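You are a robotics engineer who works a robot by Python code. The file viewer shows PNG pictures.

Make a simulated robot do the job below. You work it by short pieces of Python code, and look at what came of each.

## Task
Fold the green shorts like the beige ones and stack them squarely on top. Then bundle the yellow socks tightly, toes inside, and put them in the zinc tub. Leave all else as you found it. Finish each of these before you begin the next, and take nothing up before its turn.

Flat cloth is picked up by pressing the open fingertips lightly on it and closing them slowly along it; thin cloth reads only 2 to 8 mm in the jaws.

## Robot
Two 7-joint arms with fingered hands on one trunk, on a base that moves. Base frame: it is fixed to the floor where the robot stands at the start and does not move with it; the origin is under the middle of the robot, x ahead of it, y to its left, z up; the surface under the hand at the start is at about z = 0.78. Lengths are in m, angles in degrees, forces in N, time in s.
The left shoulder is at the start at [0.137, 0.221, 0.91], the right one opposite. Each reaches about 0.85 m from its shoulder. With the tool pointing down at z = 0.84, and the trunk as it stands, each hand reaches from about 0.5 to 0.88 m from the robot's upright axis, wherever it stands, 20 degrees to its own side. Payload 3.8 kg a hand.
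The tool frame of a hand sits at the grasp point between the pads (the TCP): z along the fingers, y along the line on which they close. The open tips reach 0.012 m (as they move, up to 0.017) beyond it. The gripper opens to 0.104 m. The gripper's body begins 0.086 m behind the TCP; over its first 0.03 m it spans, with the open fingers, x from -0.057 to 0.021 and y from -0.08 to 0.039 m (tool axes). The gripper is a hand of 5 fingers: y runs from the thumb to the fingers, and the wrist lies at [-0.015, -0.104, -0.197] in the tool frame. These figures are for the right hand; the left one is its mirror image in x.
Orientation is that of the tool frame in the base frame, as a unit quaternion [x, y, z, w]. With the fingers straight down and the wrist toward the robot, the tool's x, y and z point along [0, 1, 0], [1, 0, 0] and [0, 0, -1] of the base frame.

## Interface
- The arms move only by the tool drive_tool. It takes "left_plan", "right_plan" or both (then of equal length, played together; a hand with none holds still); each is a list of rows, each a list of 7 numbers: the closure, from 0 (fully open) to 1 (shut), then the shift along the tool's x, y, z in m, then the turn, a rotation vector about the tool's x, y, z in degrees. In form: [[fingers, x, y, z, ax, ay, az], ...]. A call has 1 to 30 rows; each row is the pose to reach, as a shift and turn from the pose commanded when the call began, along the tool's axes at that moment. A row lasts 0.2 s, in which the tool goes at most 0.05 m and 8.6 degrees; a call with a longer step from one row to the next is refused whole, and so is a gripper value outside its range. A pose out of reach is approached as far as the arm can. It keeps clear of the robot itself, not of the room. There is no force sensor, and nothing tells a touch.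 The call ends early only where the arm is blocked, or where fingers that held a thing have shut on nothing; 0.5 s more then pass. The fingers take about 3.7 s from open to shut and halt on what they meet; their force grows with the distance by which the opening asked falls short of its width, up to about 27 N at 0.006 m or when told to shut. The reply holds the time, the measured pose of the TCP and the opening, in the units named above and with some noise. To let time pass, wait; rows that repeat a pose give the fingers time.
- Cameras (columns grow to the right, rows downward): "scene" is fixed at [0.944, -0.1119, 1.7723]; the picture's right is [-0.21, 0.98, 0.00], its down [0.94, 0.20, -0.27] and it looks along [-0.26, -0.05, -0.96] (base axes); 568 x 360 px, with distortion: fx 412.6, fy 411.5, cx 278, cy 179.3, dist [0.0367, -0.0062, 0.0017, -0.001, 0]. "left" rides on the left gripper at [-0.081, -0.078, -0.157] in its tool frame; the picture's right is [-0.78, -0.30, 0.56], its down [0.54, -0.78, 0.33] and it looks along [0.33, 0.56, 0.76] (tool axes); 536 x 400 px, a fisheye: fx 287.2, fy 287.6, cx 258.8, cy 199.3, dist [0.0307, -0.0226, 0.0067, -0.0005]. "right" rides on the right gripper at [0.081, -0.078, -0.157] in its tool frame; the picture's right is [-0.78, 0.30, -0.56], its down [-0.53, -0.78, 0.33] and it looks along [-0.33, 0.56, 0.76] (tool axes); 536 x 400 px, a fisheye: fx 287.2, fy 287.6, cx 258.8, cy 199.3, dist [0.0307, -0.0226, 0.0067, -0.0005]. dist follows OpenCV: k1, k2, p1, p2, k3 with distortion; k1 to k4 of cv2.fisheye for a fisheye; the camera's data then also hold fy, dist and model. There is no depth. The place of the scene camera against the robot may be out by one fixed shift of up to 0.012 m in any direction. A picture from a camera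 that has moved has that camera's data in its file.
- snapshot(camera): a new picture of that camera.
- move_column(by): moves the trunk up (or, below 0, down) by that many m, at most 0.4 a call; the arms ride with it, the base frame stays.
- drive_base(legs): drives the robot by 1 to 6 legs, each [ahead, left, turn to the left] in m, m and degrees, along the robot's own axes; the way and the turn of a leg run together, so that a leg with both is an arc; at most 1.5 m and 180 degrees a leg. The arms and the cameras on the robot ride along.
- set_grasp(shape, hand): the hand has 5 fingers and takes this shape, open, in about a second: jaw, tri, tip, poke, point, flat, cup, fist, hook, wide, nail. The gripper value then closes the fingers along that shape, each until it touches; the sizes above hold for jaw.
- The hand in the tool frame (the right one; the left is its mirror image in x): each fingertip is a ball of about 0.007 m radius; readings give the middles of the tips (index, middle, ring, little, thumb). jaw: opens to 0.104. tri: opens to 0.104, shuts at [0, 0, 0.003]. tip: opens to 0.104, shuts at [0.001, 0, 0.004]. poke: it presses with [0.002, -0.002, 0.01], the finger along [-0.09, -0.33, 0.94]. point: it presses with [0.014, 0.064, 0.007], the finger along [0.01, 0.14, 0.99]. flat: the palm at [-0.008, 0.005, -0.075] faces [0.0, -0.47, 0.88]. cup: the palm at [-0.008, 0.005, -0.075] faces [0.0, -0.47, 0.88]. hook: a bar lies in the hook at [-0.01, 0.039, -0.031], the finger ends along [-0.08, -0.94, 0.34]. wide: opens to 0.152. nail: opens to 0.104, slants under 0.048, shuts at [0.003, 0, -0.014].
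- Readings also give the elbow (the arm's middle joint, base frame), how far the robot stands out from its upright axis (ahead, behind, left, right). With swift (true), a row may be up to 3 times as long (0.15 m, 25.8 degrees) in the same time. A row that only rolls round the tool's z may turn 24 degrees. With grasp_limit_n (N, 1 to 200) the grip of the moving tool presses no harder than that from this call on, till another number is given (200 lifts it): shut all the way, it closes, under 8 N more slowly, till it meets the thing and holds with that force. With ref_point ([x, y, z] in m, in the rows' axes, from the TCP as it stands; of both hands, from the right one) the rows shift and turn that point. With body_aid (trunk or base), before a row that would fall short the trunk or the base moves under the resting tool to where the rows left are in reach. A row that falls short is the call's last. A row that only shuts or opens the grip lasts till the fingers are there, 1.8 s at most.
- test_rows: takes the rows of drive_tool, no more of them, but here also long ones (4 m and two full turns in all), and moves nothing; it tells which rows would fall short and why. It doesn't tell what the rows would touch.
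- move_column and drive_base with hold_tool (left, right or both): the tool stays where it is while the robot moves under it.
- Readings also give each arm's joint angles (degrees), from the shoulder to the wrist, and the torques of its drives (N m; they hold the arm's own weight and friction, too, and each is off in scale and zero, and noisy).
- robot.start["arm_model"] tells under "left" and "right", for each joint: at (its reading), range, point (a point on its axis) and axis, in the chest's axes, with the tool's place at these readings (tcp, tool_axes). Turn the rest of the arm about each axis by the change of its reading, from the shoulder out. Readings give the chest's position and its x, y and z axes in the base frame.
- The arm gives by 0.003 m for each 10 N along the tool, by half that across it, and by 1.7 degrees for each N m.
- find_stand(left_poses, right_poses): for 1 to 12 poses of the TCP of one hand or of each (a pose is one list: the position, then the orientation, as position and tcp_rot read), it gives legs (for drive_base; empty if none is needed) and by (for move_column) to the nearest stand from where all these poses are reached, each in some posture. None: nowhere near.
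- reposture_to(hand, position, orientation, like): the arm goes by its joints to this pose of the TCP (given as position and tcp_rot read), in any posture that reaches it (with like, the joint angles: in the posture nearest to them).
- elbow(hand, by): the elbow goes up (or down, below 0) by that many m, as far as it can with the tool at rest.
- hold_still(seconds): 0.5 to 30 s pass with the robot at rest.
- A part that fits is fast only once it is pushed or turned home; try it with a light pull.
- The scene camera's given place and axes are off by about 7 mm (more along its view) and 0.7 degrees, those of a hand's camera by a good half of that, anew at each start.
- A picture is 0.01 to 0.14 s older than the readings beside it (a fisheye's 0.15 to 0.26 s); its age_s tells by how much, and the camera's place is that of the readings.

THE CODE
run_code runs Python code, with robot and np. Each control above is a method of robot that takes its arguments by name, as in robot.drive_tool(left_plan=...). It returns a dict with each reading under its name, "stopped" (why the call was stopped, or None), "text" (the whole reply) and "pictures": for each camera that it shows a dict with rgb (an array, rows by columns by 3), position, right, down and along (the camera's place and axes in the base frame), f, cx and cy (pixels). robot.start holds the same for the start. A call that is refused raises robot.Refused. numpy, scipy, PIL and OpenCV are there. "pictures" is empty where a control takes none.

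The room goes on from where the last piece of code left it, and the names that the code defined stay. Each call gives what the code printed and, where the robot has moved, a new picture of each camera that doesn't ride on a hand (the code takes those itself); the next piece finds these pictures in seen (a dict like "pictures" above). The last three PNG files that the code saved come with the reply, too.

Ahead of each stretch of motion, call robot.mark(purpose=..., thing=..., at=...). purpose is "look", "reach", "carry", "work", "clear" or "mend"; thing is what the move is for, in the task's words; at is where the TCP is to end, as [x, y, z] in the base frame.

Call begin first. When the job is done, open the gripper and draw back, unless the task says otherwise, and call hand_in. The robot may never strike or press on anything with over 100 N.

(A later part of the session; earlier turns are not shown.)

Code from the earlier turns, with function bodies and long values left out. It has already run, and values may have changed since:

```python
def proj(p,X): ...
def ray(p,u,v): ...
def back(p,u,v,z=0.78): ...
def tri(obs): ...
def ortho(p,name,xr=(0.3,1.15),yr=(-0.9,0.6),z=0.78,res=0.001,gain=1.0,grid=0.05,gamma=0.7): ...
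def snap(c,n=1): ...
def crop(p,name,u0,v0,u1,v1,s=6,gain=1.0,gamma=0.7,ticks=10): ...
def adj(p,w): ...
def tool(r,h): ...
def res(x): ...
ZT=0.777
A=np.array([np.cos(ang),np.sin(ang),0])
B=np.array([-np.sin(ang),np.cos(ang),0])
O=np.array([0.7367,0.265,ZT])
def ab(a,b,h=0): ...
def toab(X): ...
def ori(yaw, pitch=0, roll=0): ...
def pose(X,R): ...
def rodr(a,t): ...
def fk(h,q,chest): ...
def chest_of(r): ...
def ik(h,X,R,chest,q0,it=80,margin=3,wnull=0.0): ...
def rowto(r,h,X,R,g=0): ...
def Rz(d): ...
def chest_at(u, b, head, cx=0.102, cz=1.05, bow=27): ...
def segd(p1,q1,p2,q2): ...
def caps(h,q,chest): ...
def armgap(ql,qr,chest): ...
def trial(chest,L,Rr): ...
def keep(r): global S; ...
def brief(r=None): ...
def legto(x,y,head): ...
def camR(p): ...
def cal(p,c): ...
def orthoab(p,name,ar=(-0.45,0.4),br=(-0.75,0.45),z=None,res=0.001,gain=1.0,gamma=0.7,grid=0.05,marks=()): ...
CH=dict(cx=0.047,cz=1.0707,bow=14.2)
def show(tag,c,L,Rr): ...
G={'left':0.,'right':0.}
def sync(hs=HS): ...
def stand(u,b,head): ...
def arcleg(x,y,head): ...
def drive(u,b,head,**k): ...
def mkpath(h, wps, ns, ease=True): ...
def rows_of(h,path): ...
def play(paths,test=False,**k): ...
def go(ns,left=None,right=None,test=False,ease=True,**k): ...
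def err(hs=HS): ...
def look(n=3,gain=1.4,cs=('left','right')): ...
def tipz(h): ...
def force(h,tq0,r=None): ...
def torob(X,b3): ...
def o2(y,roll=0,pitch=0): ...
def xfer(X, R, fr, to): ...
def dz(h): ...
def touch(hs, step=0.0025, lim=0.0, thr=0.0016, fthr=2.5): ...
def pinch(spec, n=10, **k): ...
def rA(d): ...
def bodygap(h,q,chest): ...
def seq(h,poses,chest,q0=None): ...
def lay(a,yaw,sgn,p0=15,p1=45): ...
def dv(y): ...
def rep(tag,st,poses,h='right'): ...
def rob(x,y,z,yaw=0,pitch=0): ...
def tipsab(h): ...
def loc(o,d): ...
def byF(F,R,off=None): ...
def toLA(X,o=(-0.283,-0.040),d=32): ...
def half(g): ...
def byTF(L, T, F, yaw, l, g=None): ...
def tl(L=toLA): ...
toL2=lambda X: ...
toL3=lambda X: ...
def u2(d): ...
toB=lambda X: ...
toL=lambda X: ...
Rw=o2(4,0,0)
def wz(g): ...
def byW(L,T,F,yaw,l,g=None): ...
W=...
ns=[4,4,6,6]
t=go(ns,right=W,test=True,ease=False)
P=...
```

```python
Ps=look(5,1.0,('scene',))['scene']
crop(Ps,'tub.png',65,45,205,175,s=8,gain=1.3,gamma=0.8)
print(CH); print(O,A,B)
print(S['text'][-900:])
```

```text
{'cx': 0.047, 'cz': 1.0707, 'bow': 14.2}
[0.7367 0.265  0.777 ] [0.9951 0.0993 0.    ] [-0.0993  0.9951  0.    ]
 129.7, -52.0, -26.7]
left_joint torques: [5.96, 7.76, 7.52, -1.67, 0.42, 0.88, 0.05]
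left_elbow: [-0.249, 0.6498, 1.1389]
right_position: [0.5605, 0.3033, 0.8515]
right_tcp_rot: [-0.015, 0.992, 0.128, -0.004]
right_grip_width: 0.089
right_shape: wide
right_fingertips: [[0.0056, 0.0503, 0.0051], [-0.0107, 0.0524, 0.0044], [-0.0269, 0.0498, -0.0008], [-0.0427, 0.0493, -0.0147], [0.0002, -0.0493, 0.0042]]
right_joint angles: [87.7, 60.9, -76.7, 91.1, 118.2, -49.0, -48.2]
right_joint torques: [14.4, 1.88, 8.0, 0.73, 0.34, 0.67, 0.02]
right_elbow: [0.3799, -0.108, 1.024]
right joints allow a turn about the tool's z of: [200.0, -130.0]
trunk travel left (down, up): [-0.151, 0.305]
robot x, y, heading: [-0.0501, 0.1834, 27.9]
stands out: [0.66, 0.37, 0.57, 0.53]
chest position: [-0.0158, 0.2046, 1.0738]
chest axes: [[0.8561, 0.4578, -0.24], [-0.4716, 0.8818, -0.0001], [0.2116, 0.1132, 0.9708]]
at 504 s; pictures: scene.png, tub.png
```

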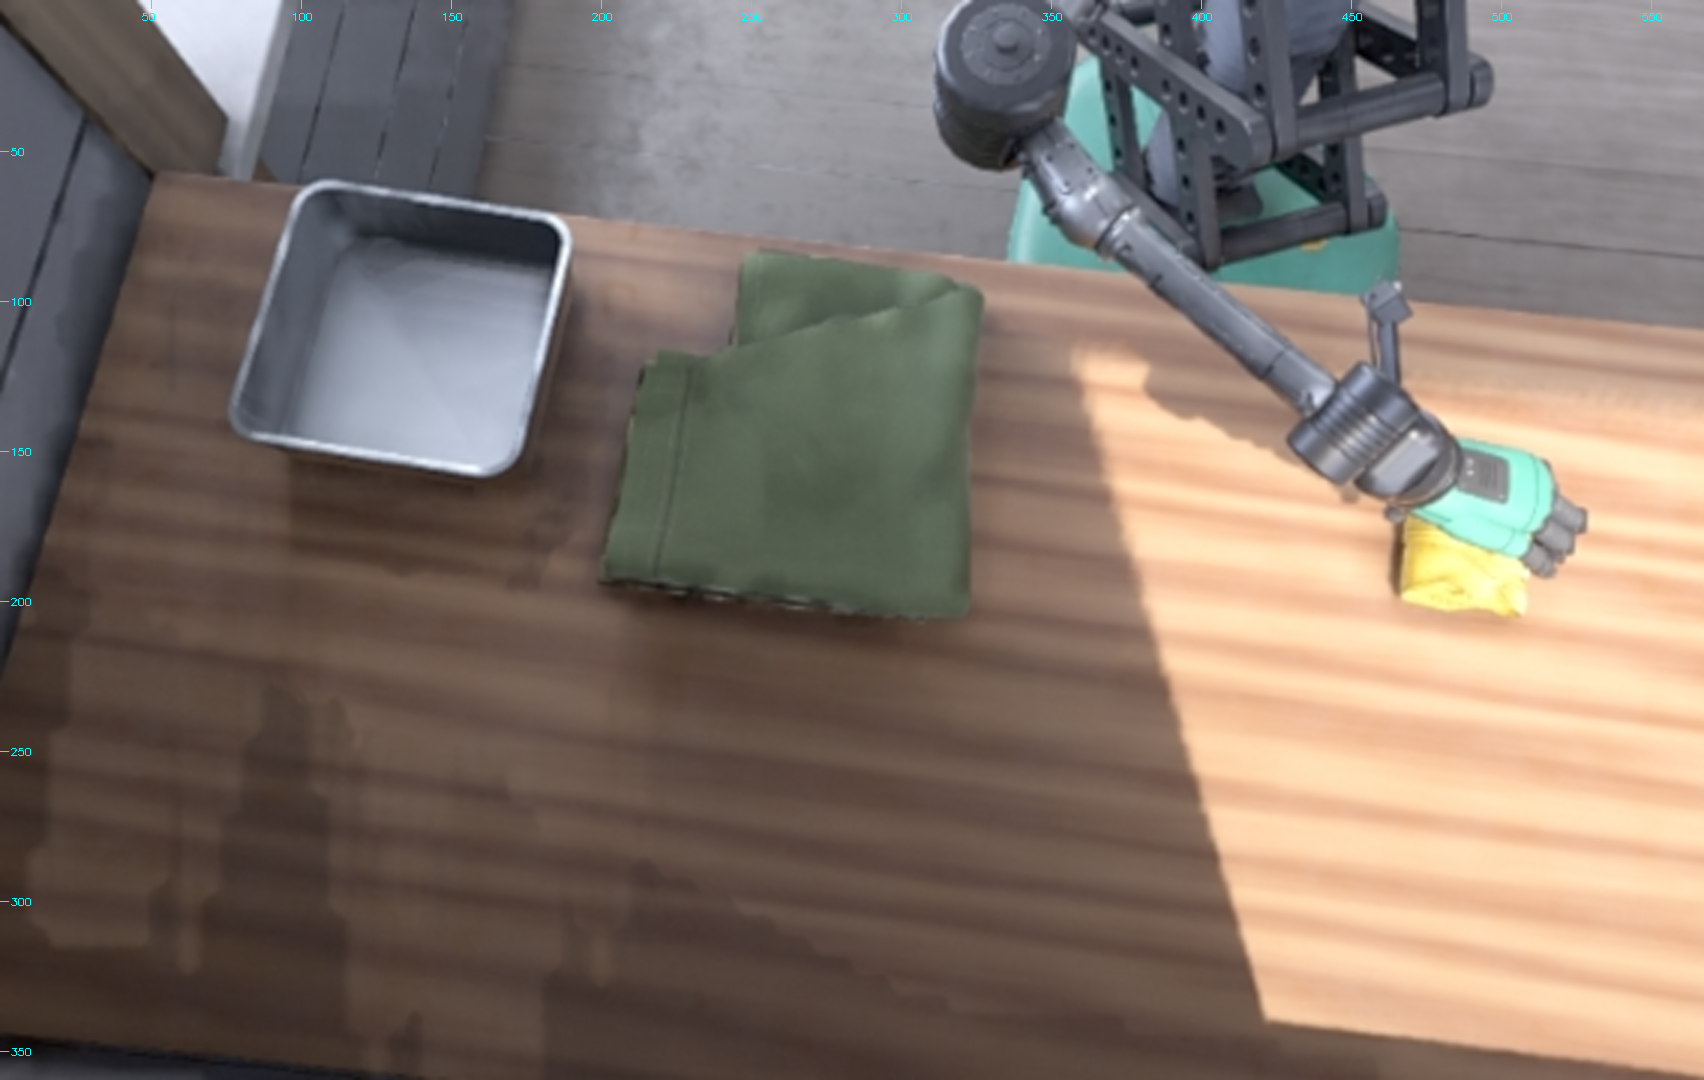

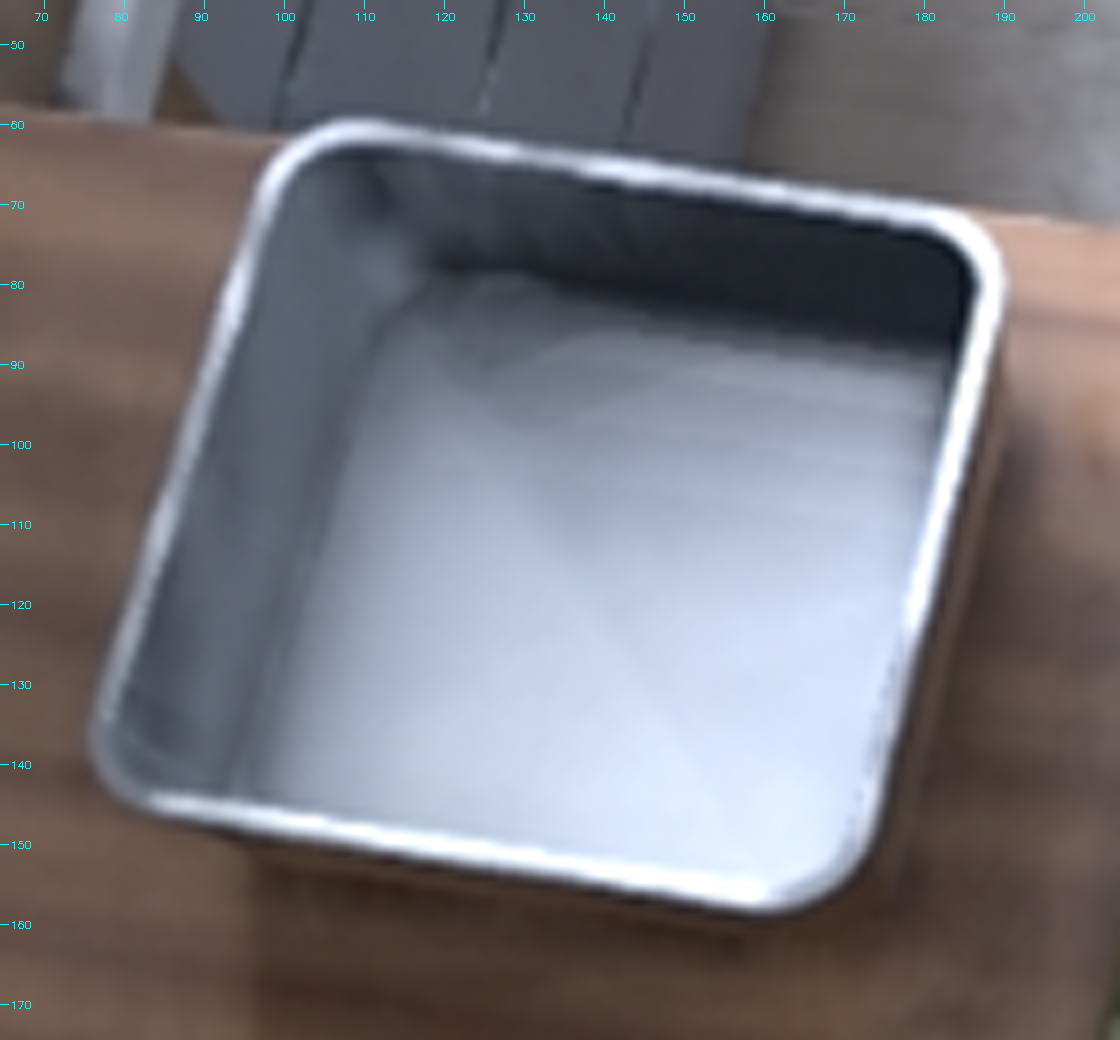

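```python
rim={'near':[(115,61.5),(178,70.7)],'right':[(96,74),(78.5,132)],'far':[(88,145.3),(155,155.8)],'left':[(187.3,85),(174,143)]}
for H in (0.07,0.085,0.10):
    print(H,{k:[toab(back(Ps,*uv,ZT+H))[:2].round(3).tolist() for uv in v] for k,v in rim.items()})
fl={'near':[(128,78.5),(178,87.5)],'right':[(109,90),(94,140)],'outerleft':[(189,100),(178,148)],'outerfar':[(100,153),(155,162)]}
print({k:[toab(back(Ps,*uv,ZT+0.004))[:2].round(3).tolist() for uv in v] for k,v in fl.items()})
poses=[(ab(-0.235,-0.765,0.2),o2(0,0,0)),(ab(-0.235,-0.765,0.09),o2(0,0,0)),(ab(-0.27,-0.76,0.05),o2(0,0,-25)),(ab(-0.305,-0.755,0.047),o2(0,0,-55)),(ab(-0.26,-0.755,0.047),o2(0,0,-4))]
for st in [(-0.03,-0.45,-5),(0.0,-0.40,-10),(-0.03,-0.5,0),(-0.06,-0.5,0),(-0.03,-0.56,0),(-0.06,-0.45,0),(-0.08,-0.56,0)]:
    rep('tub',st,poses)
```

```text
0.07 {'near': [[-0.357, -0.859], [-0.35, -0.7]], 'right': [[-0.317, -0.898], [-0.161, -0.903]], 'far': [[-0.131, -0.874], [-0.123, -0.714]], 'left': [[-0.314, -0.67], [-0.159, -0.675]]}
0.085 {'near': [[-0.349, -0.851], [-0.342, -0.695]], 'right': [[-0.309, -0.889], [-0.156, -0.895]], 'far': [[-0.126, -0.866], [-0.118, -0.709]], 'left': [[-0.306, -0.666], [-0.154, -0.671]]}
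0.1 {'near': [[-0.34, -0.844], [-0.333, -0.69]], 'right': [[-0.302, -0.881], [-0.151, -0.887]], 'far': [[-0.121, -0.858], [-0.113, -0.703]], 'left': [[-0.298, -0.661], [-0.149, -0.666]]}
{'near': [[-0.348, -0.848], [-0.338, -0.713]], 'right': [[-0.309, -0.89], [-0.167, -0.897]], 'outerleft': [[-0.305, -0.678], [-0.17, -0.683]], 'outerfar': [[-0.135, -0.874], [-0.127, -0.734]]}
tub (-0.03, -0.45, -5) e [0, 0, 0, 0, 0] j4 [108, 111, 97, 74, 114] j6 [-82, -68, -87, -110, -67] elb b [np.float64(-0.94), np.float64(-0.95), np.float64(-0.92), np.float64(-0.88), np.float64(-0.95)] h [np.float64(0.27), np.float64(0.24), np.float64(0.23), np.float64(0.23), np.float64(0.24)] body 0.26
tub (0.0, -0.4, -10) e [0, 0, 0, 0, 0] j4 [106, 110, 97, 74, 113] j6 [-79, -65, -86, -110, -64] elb b [np.float64(-0.91), np.float64(-0.91), np.float64(-0.89), np.float64(-0.85), np.float64(-0.91)] h [np.float64(0.27), np.float64(0.25), np.float64(0.24), np.float64(0.23), np.float64(0.24)] body 0.26
tub (-0.03, -0.5, 0) e [0, 0, 0, 0, 0] j4 [114, 118, 104, 82, 120] j6 [-85, -71, -88, -109, -70] elb b [np.float64(-0.98), np.float64(-0.99), np.float64(-0.96), np.float64(-0.92), np.float64(-0.99)] h [np.float64(0.27), np.float64(0.25), np.float64(0.24), np.float64(0.23), np.float64(0.24)] body 0.24
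tub (-0.06, -0.5, 0) e [0, 0, 0, 0, 0] j4 [107, 111, 96, 72, 114] j6 [-84, -71, -88, -109, -70] elb b [np.float64(-0.97), np.float64(-0.98), np.float64(-0.95), np.float64(-0.9), np.float64(-0.98)] h [np.float64(0.27), np.float64(0.24), np.float64(0.23), np.float64(0.23), np.float64(0.24)] body 0.26
tub (-0.03, -0.56, 0) e [0, 0, 0, 0, 0] j4 [115, 119, 105, 83, 121] j6 [-90, -77, -90, -109, -76] elb b [np.float64(-1.02), np.float64(-1.03), np.float64(-1.0), np.float64(-0.95), np.float64(-1.03)] h [np.float64(0.27), np.float64(0.24), np.float64(0.23), np.float64(0.22), np.float64(0.23)] body 0.21
tub (-0.06, -0.45, 0) e [0, 0, 0, 0, 0] j4 [105, 108, 94, 70, 111] j6 [-81, -66, -86, -110, -65] elb b [np.float64(-0.93), np.float64(-0.94), np.float64(-0.92), np.float64(-0.86), np.float64(-0.94)] h [np.float64(0.27), np.float64(0.25), np.float64(0.24), np.float64(0.23), np.float64(0.25)] body 0.27
tub (-0.08, -0.56, 0) e [0, 0, 0, 0, 0] j4 [103, 107, 92, 66, 110] j6 [-87, -76, -90, -109, -75] elb b [np.float64(-0.99), np.float64(-1.01), np.float64(-0.97), np.float64(-0.91), np.float64(-1.01)] h [np.float64(0.27), np.float64(0.23), np.float64(0.23), np.float64(0.23), np.float64(0.23)] body 0.24
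at 504 s; pictures: none, as the robot has not moved
```

```python
o8=(-0.168,0.034); d8=86
L=loc(o8,d8); toL=lambda X: toLA(X,o8,d8)
robot.mark(purpose='reach',thing='yellow socks',at=list(L(0.046,0,0.026)))
W=[byW(L,(-0.022,0.024),(0.062,0.058),86,0.0),
   byW(L,(-0.017,0.0058),(0.064,0.037),86,0.0),
   byW(L,(0.011,0.0058),(0.063,0.031),86,0.0),
   byW(L,(0.031,0.011),(0.060,0.027),86,0.0),
   byW(L,(0.039,0.018),(0.055,0.027),86,0.0,g=1)]
ns=[3,3,6,5,4]
t=go(ns,right=W,test=True,ease=False)
if 'every row' in t:
    r=go(ns,right=W,ease=False,grasp_limit_n=14); brief(); tl(toL)
    P=look(3,1.2,('left','right','scene'))
    crop(P['left'],'left.png',335,10,455,110,s=9,gain=1.2)
    crop(P['right'],'right.png',110,110,370,370,s=4,gain=1.2,gamma=0.8)
    orthoab(P['scene'],'scene.png',ar=(-0.30,-0.05),br=(-0.05,0.27),z=ZT+0.03,res=0.0003,gain=0.9,gamma=1.4)
```

```text
right max step 0.0117 2.3
every row is in reach
right fingertips at the last pose, as now bent (base frame): [[0.558, 0.373, 0.823], [0.575, 0.375, 0.825], [0.591, 0.372, 0.827], [0.607, 0.365, 0.84], [0.566, 0.287, 0.775]]
left [0.2032, 0.6851, 1.0195] ab [-0.4891  0.471   0.2425] w 0.0992 q [57.1, 108.4, -28.6, 118.5, 129.7, -52.1, -26.7] elb [-0.249, 0.6498, 1.1389]
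right [0.5658, 0.3272, 0.8029] ab [-0.1639  0.0789  0.0259] w 0.0242 q [72.1, 57.8, -69.2, 85.1, 136.2, -40.0, -72.8] elb [0.3711, -0.1031, 0.978]
base [-0.0501, 0.1834, 27.9] chest [-0.0155, 0.2046, 1.0733] [0.8559, 0.4577, -0.2406] t 509.1 [0.67, 0.37, 0.57, 0.52]
[[ 0.0639  0.0051  0.033 ]
 [ 0.0631 -0.0119  0.0322]
 [ 0.0604 -0.029   0.0329]
 [ 0.0546 -0.0426  0.0443]
 [ 0.0369 -0.0007  0.0212]]
at 513 s; pictures: scene, left.png, right.png, scene.png
```

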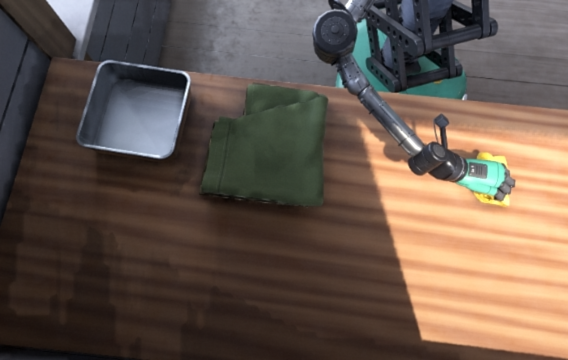

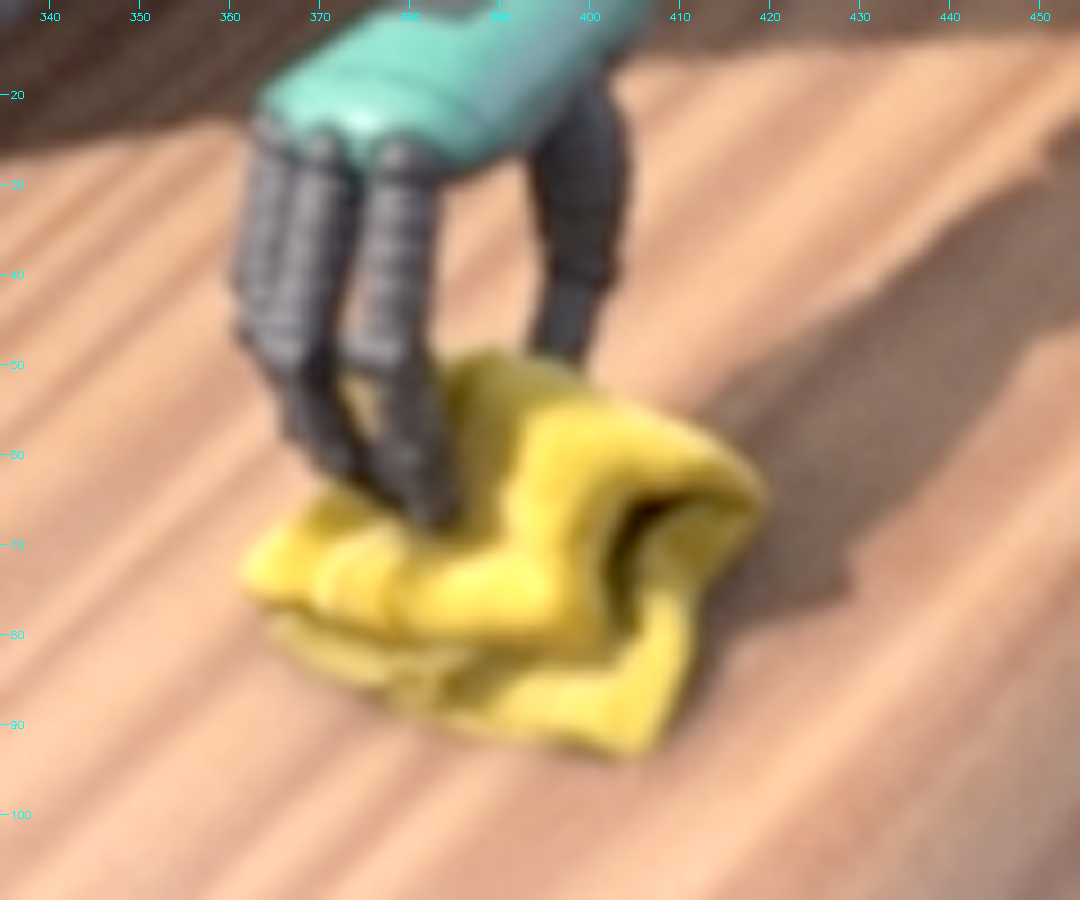

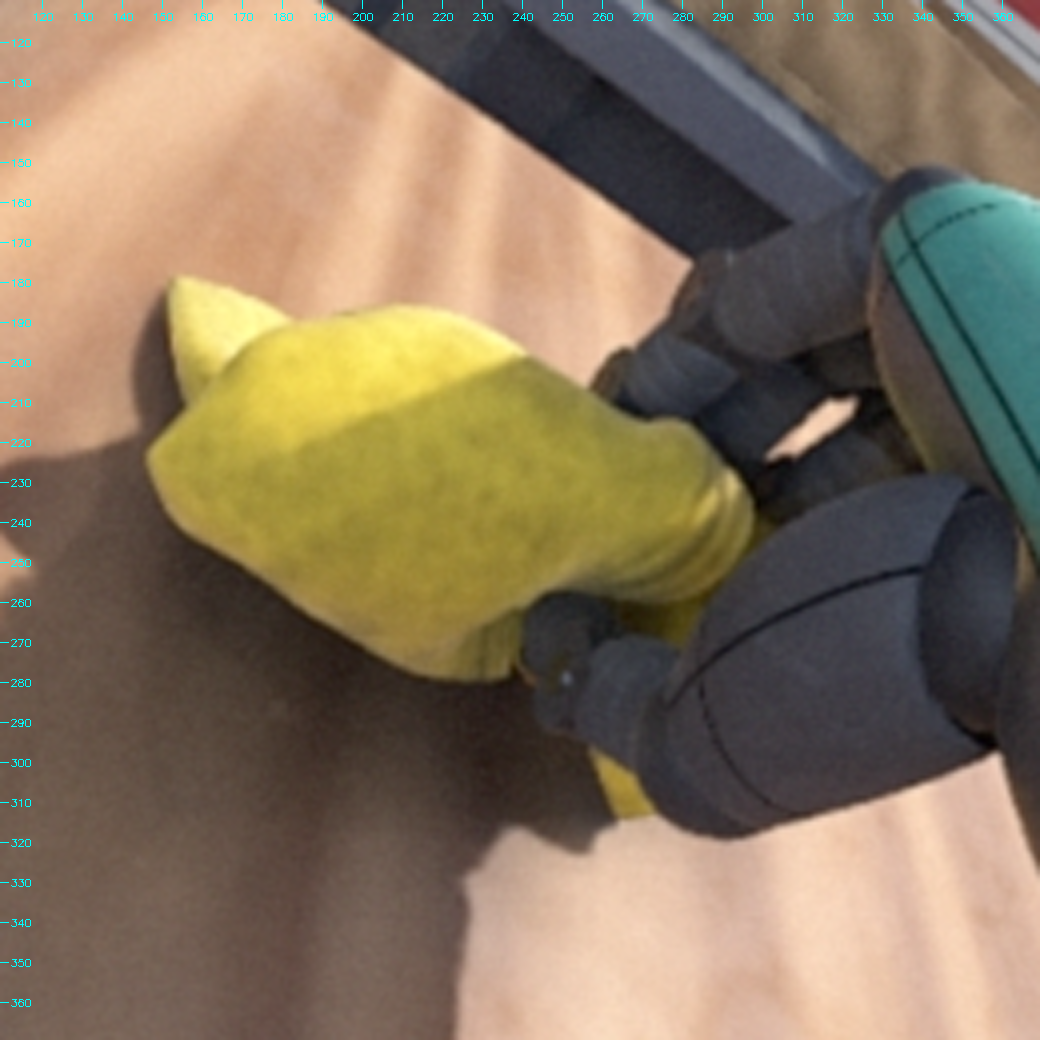

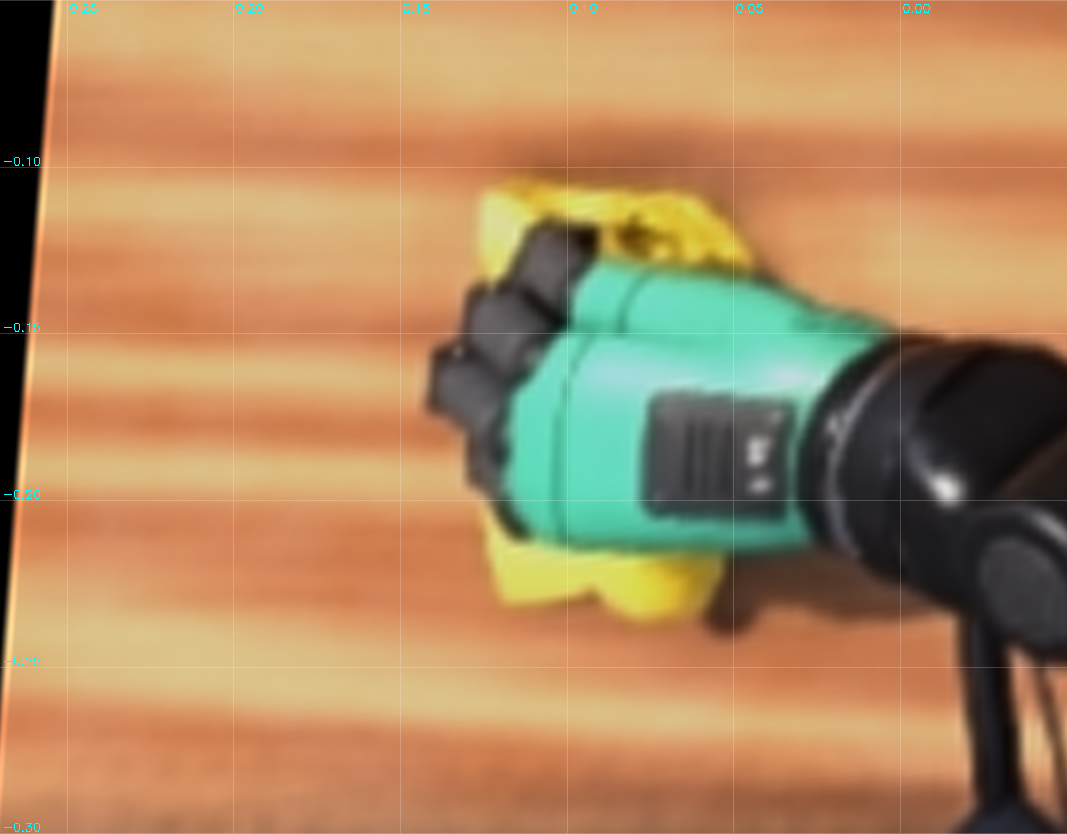

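```python
ST=(-0.03,-0.42,-5)
Xt,Rt=ab(-0.235,-0.765,0.21),o2(-3.5,0,8)
cur=tuple(S['robot x, y, heading']) if 'robot x, y, heading' in S else None
print(cur)
Xl,Rl=xfer(Xt,Rt,stand(*ST),(-0.0501,0.1834,27.9)); print(toab(Xl))
robot.mark(purpose='carry',thing='yellow socks',at=list(Xt))
W=[(ab(-0.163,0.072,0.075),o2(80,0,24),1),(Xl,Rl,1)]
ns=[5,11]
t=go(ns,right=W,test=True)
if 'every row' in t:
    r=go(ns,right=W,grasp_limit_n=14); brief()
    P=look(3,1.2,('left','right','scene'))
    crop(P['right'],'right.png',110,130,370,400,s=4,gain=1.2,gamma=0.8)
    crop(P['scene'],'scene.png',400,100,540,220,s=8,gain=0.9,gamma=1.3)
```

```text
(-0.0501, 0.1834, 27.9)
[-0.1402 -0.0565  0.21  ]
right max step 0.0216 6.6
every row is in reach
right fingertips at the last pose, as now bent (base frame): [[0.618, 0.211, 0.986], [0.626, 0.196, 0.987], [0.631, 0.179, 0.988], [0.637, 0.166, 1.001], [0.594, 0.192, 0.986]]
left [0.2032, 0.6851, 1.0194] ab [-0.4891  0.471   0.2424] w 0.0992 q [57.2, 108.4, -28.6, 118.5, 129.8, -52.2, -26.7] elb [-0.249, 0.6498, 1.1389]
right [0.6032, 0.1948, 0.9872] ab [-0.1398 -0.0566  0.2102] w 0.0205 q [112.0, 74.0, -81.4, 111.6, 70.8, -68.5, 39.3] elb [0.346, -0.1619, 1.0828]
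base [-0.0501, 0.1834, 27.9] chest [-0.0154, 0.2047, 1.0729] [0.8558, 0.4576, -0.2412] t 516.5 [0.63, 0.37, 0.57, 0.56]
at 519 s; pictures: scene, left.png, right.png, scene.png
```

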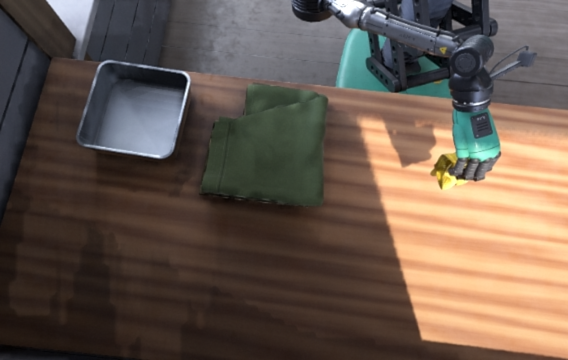

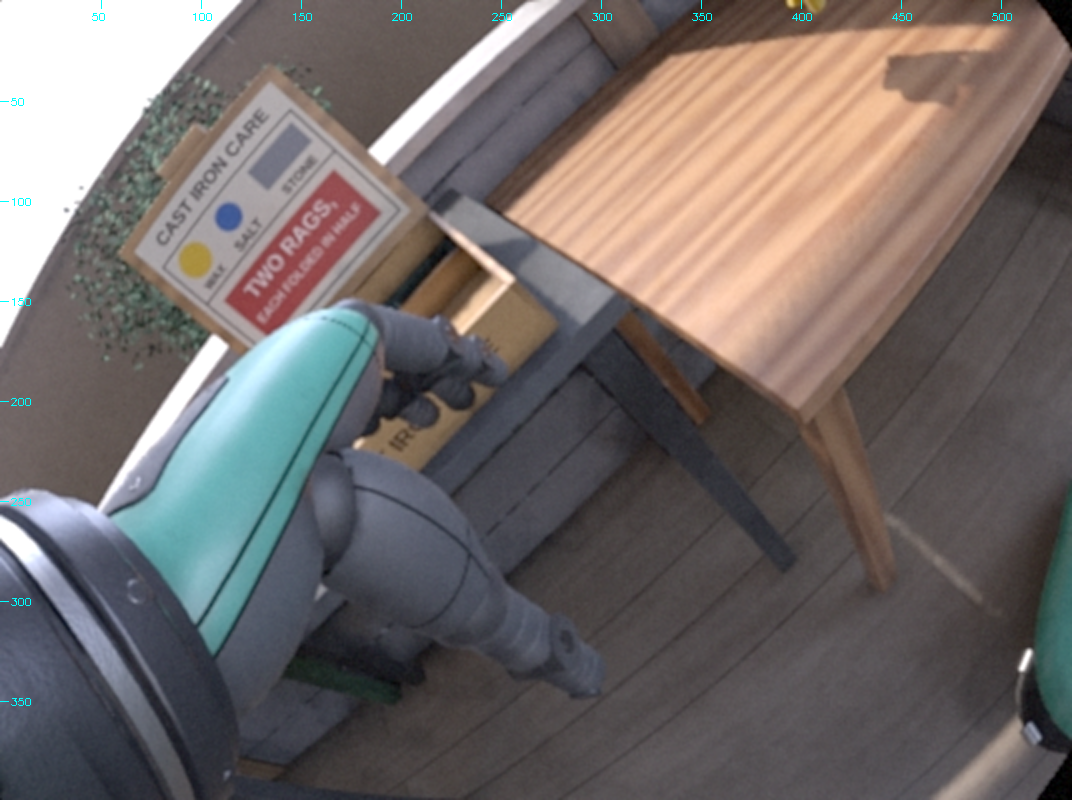

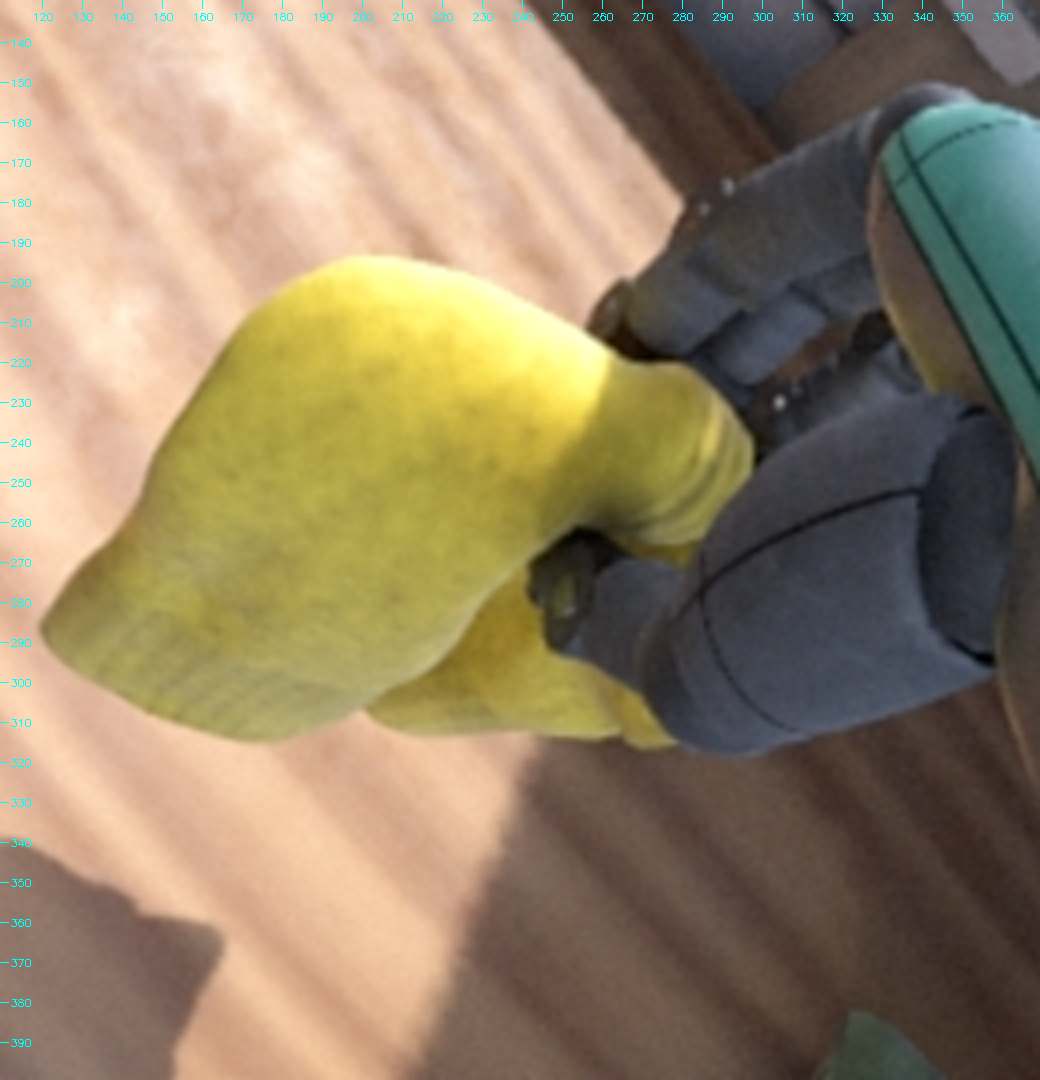

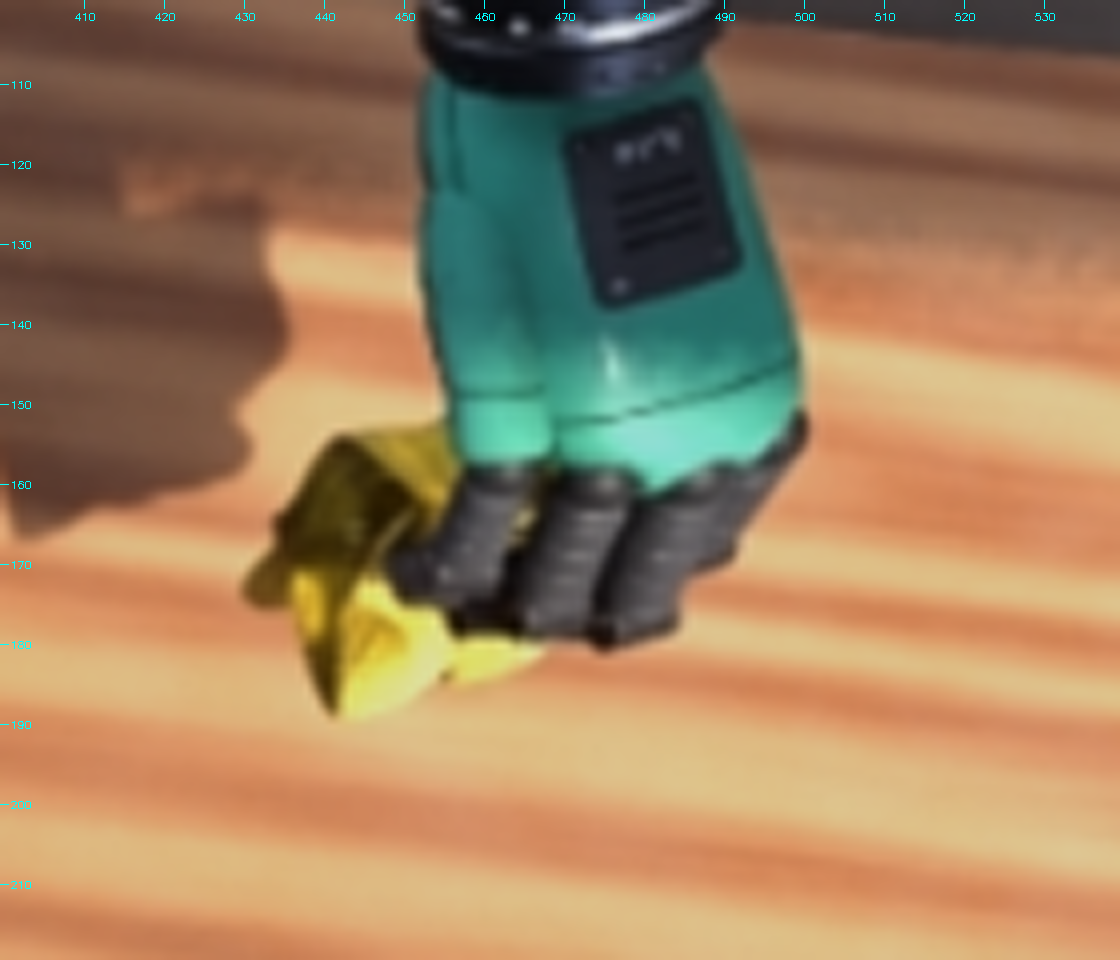

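```python
robot.mark(purpose='carry',thing='yellow socks',at=list(Xt))
r=drive(*ST); G['right']=1; print(r['stopped']); brief()
P=look(3,1.2,('left','right','scene'))
crop(P['scene'],'scene.png',40,20,240,190,s=6,gain=1.3,gamma=0.8)
```

```text
None
left [0.4504, 0.085, 1.0197] ab [-0.3028 -0.1507  0.2427] w 0.0992 q [57.2, 108.4, -28.6, 118.5, 129.8, -52.2, -26.7] elb [0.034, 0.2651, 1.1389]
right [0.5758, -0.535, 0.9861] ab [-0.2396 -0.7801  0.2091] w 0.0205 q [111.9, 73.9, -81.4, 111.5, 70.7, -68.4, 39.2] elb [0.1818, -0.73, 1.0829]
base [-0.0105, -0.2416, 0.3] chest [0.0329, -0.2381, 1.0729] [0.9705, 0.0056, -0.2411] t 522.4 [0.63, 0.35, 0.57, 0.56]
at 523 s; pictures: scene, left.png, right.png, scene.png
```

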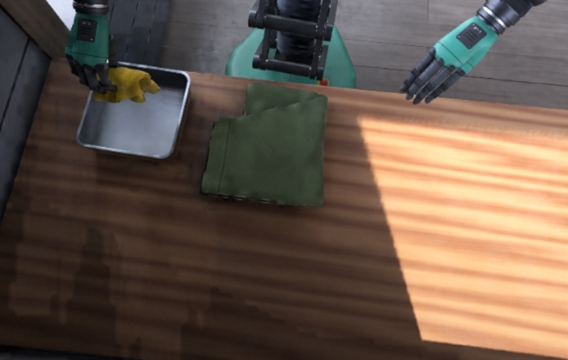

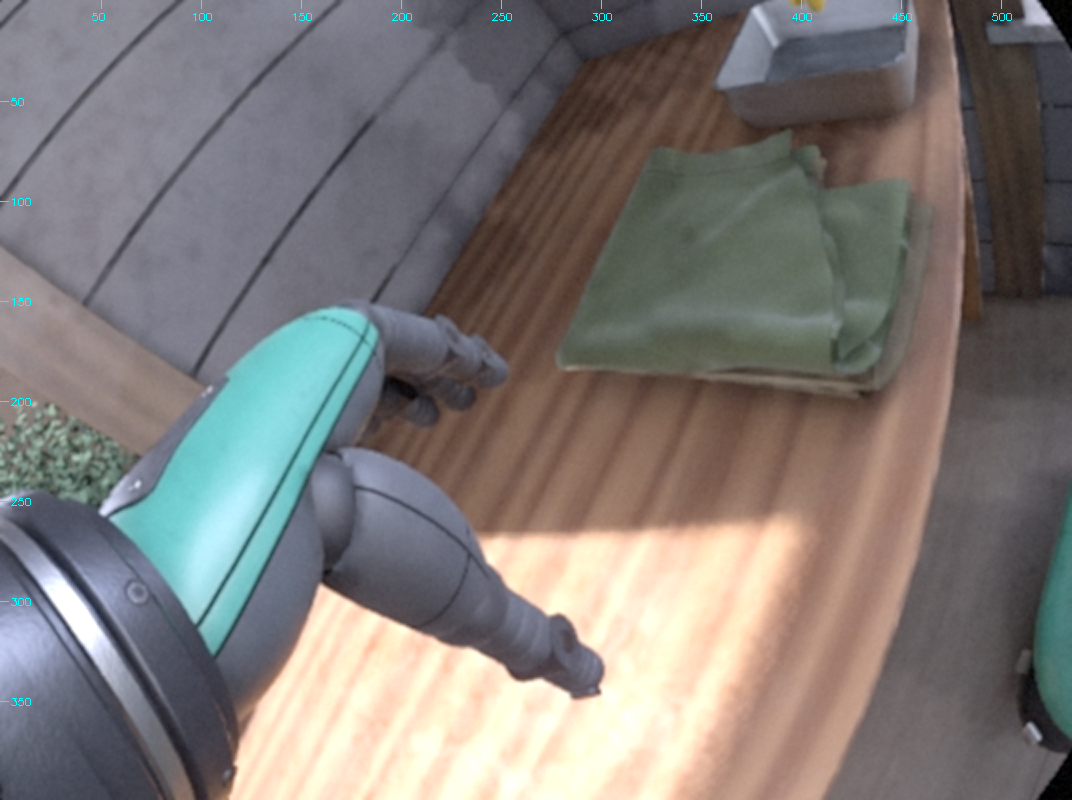

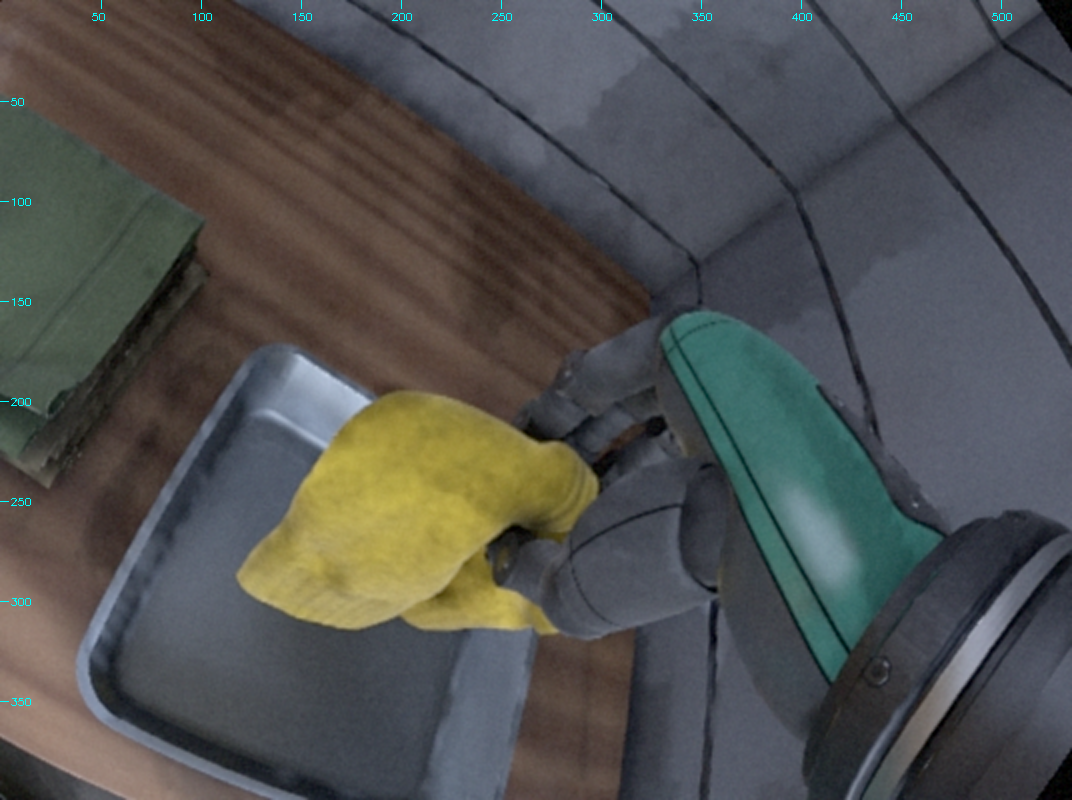

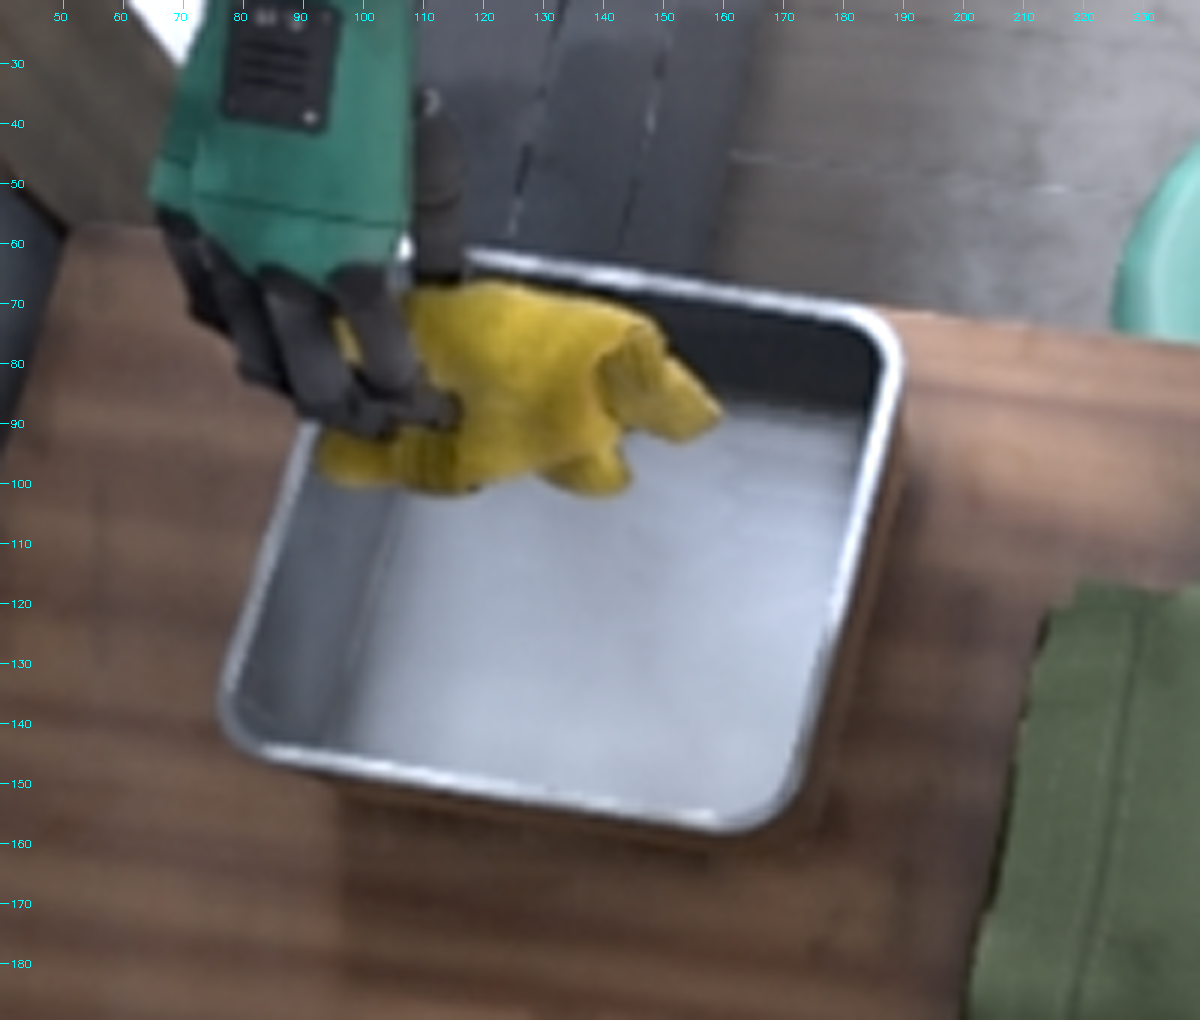

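```python
X,e=tri([(P['right'],119,288),(P['scene'],159,88)]); print('A cuff corner',toab(X).round(3),np.round(e,4))
X,e=tri([(P['right'],178,314),(P['left'],408,6)]); print('A cuff low',toab(X).round(3),np.round(e,4))
rr={'left':[(45,318),(80,248),(115,195)],'near':[(55,362),(100,386),(135,399)],'right':[(265,325),(257,380)],'far':[(160,181),(183,196)]}
for H in (0.07,0.085,0.10):
    print(H,{k:[toab(back(P['right'],*uv,ZT+H))[:2].round(3).tolist() for uv in v] for k,v in rr.items()})
fl={'near':[(68,349),(140,388)],'right':[(228,325),(211,385)],'far':[(140,212),(160,223)],'left':[(62,320),(118,215)]}
print({k:[toab(back(P['right'],*uv,ZT+0.004))[:2].round(3).tolist() for uv in v] for k,v in fl.items()})
crop(P['right'],'right.png',20,160,300,400,s=4,gain=1.6,gamma=0.8)
crop(P['left'],'left.png',340,0,480,80,s=8,gain=1.4,gamma=0.8)
```

```text
A cuff corner [-0.274 -0.717  0.119] [0.0019 0.0019]
A cuff low [-0.263 -0.781  0.086] [0.0036 0.0036]
0.07 {'left': [[-0.321, -0.667], [-0.245, -0.67], [-0.174, -0.675]], 'near': [[-0.354, -0.69], [-0.359, -0.734], [-0.36, -0.769]], 'right': [[-0.239, -0.897], [-0.308, -0.899]], 'far': [[-0.127, -0.713], [-0.129, -0.746]]}
0.085 {'left': [[-0.322, -0.669], [-0.25, -0.671], [-0.182, -0.676]], 'near': [[-0.353, -0.69], [-0.357, -0.732], [-0.358, -0.765]], 'right': [[-0.244, -0.886], [-0.309, -0.888]], 'far': [[-0.137, -0.712], [-0.139, -0.743]]}
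0.1 {'left': [[-0.322, -0.67], [-0.254, -0.672], [-0.19, -0.677]], 'near': [[-0.352, -0.69], [-0.356, -0.73], [-0.357, -0.761]], 'right': [[-0.249, -0.875], [-0.31, -0.877]], 'far': [[-0.148, -0.71], [-0.15, -0.74]]}
{'near': [[-0.339, -0.698], [-0.351, -0.789]], 'right': [[-0.236, -0.883], [-0.323, -0.878]], 'far': [[-0.141, -0.712], [-0.141, -0.744]], 'left': [[-0.312, -0.68], [-0.161, -0.688]]}
at 523 s; pictures: right.png, left.png
```

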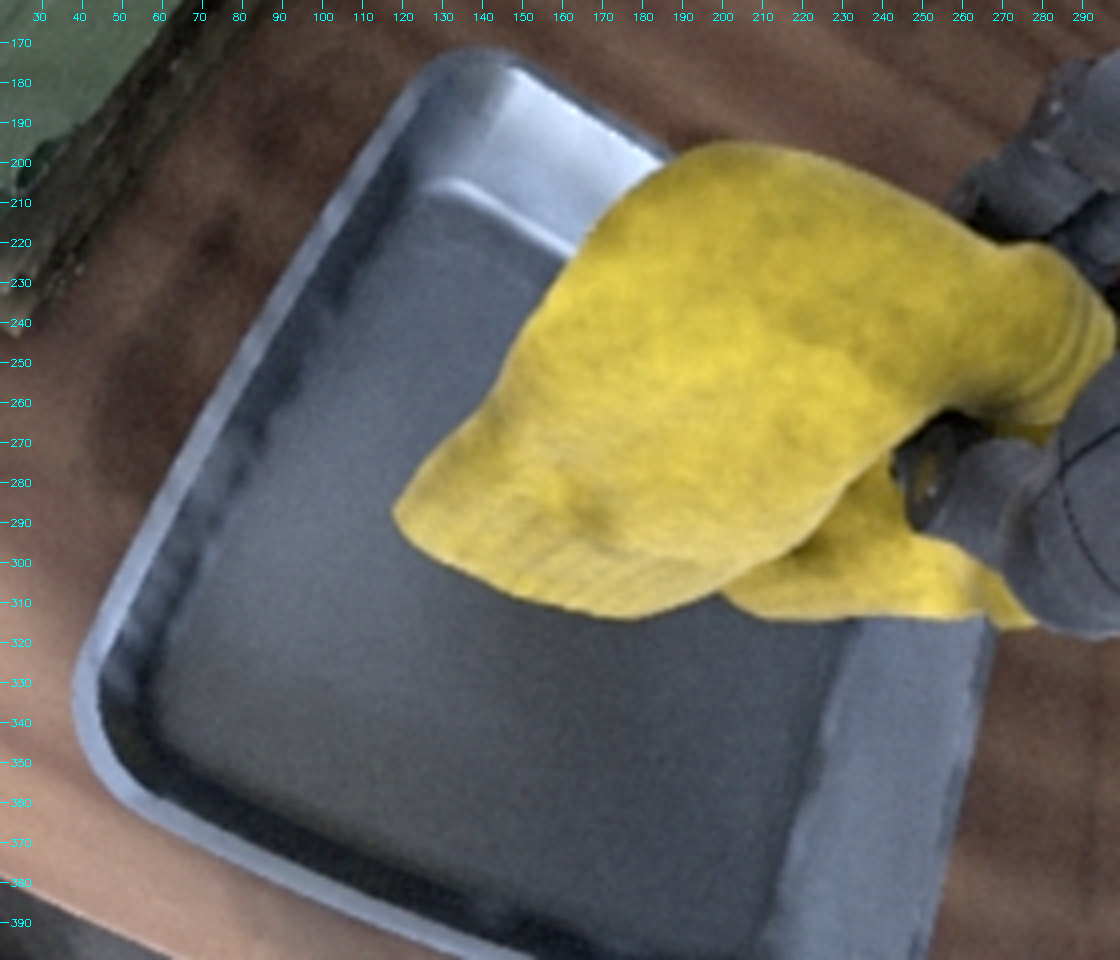

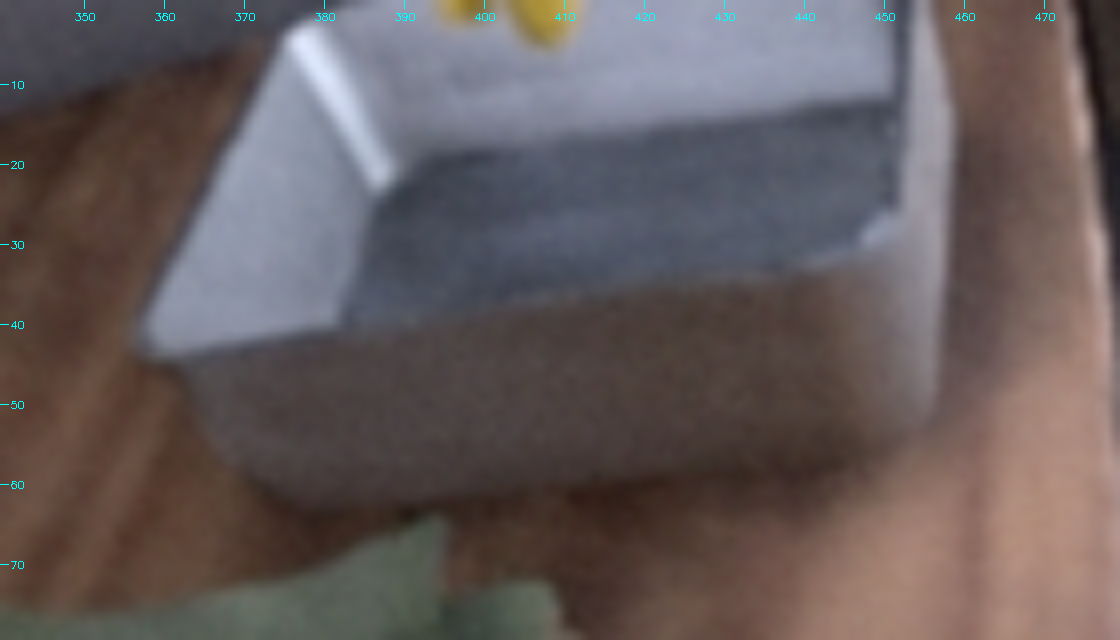

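```python
robot.mark(purpose='carry',thing='yellow socks',at=list(ab(-0.262,-0.772,0.052)))
W=[(ab(-0.190,-0.779,0.160),o2(-3.5,0,20),1),(ab(-0.182,-0.778,0.118),o2(-3.5,0,24),1),(ab(-0.225,-0.775,0.082),o2(-3.5,0,20),1),(ab(-0.262,-0.772,0.052),o2(-3.5,0,8),1)]
ns=[5,3,5,5]
t=go(ns,right=W,test=True)
if 'every row' in t:
    r=go(ns,right=W,grasp_limit_n=14); brief(); print(np.round(tipsab('right'),4))
    P=look(3,1.2,('left','right','scene'))
    crop(P['scene'],'scene.png',65,45,205,175,s=8,gain=1.3,gamma=0.8)
    crop(P['right'],'right.png',20,60,380,400,s=3,gain=1.6,gamma=0.8)
    crop(P['left'],'left.png',340,0,480,80,s=8,gain=1.4,gamma=0.8)
```

```text
right max step 0.0184 2.6
every row is in reach
right fingertips at the last pose, as now bent (base frame): [[0.571, -0.522, 0.829], [0.571, -0.539, 0.829], [0.569, -0.556, 0.831], [0.567, -0.57, 0.844], [0.542, -0.531, 0.827]]
left [0.4505, 0.0858, 1.0191] ab [-0.3026 -0.1499  0.2421] w 0.0992 q [57.2, 108.4, -28.6, 118.5, 129.8, -52.2, -26.7] elb [0.034, 0.2651, 1.1389]
right [0.5524, -0.5284, 0.8297] ab [-0.2622 -0.7712  0.0527] w 0.0201 q [92.7, 79.2, -87.1, 119.5, 49.8, -51.5, 52.5] elb [0.1568, -0.739, 1.0489]
base [-0.0106, -0.2416, 0.3] chest [0.033, -0.2373, 1.073] [0.9705, 0.0055, -0.2412] t 527.5 [0.61, 0.35, 0.57, 0.57]
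[[-0.2435 -0.7661  0.0517]
 [-0.2446 -0.7834  0.0513]
 [-0.2479 -0.8003  0.0539]
 [-0.2519 -0.8135  0.0668]
 [-0.2733 -0.7719  0.0495]]
at 528 s; pictures: scene, scene.png, right.png, left.png
```

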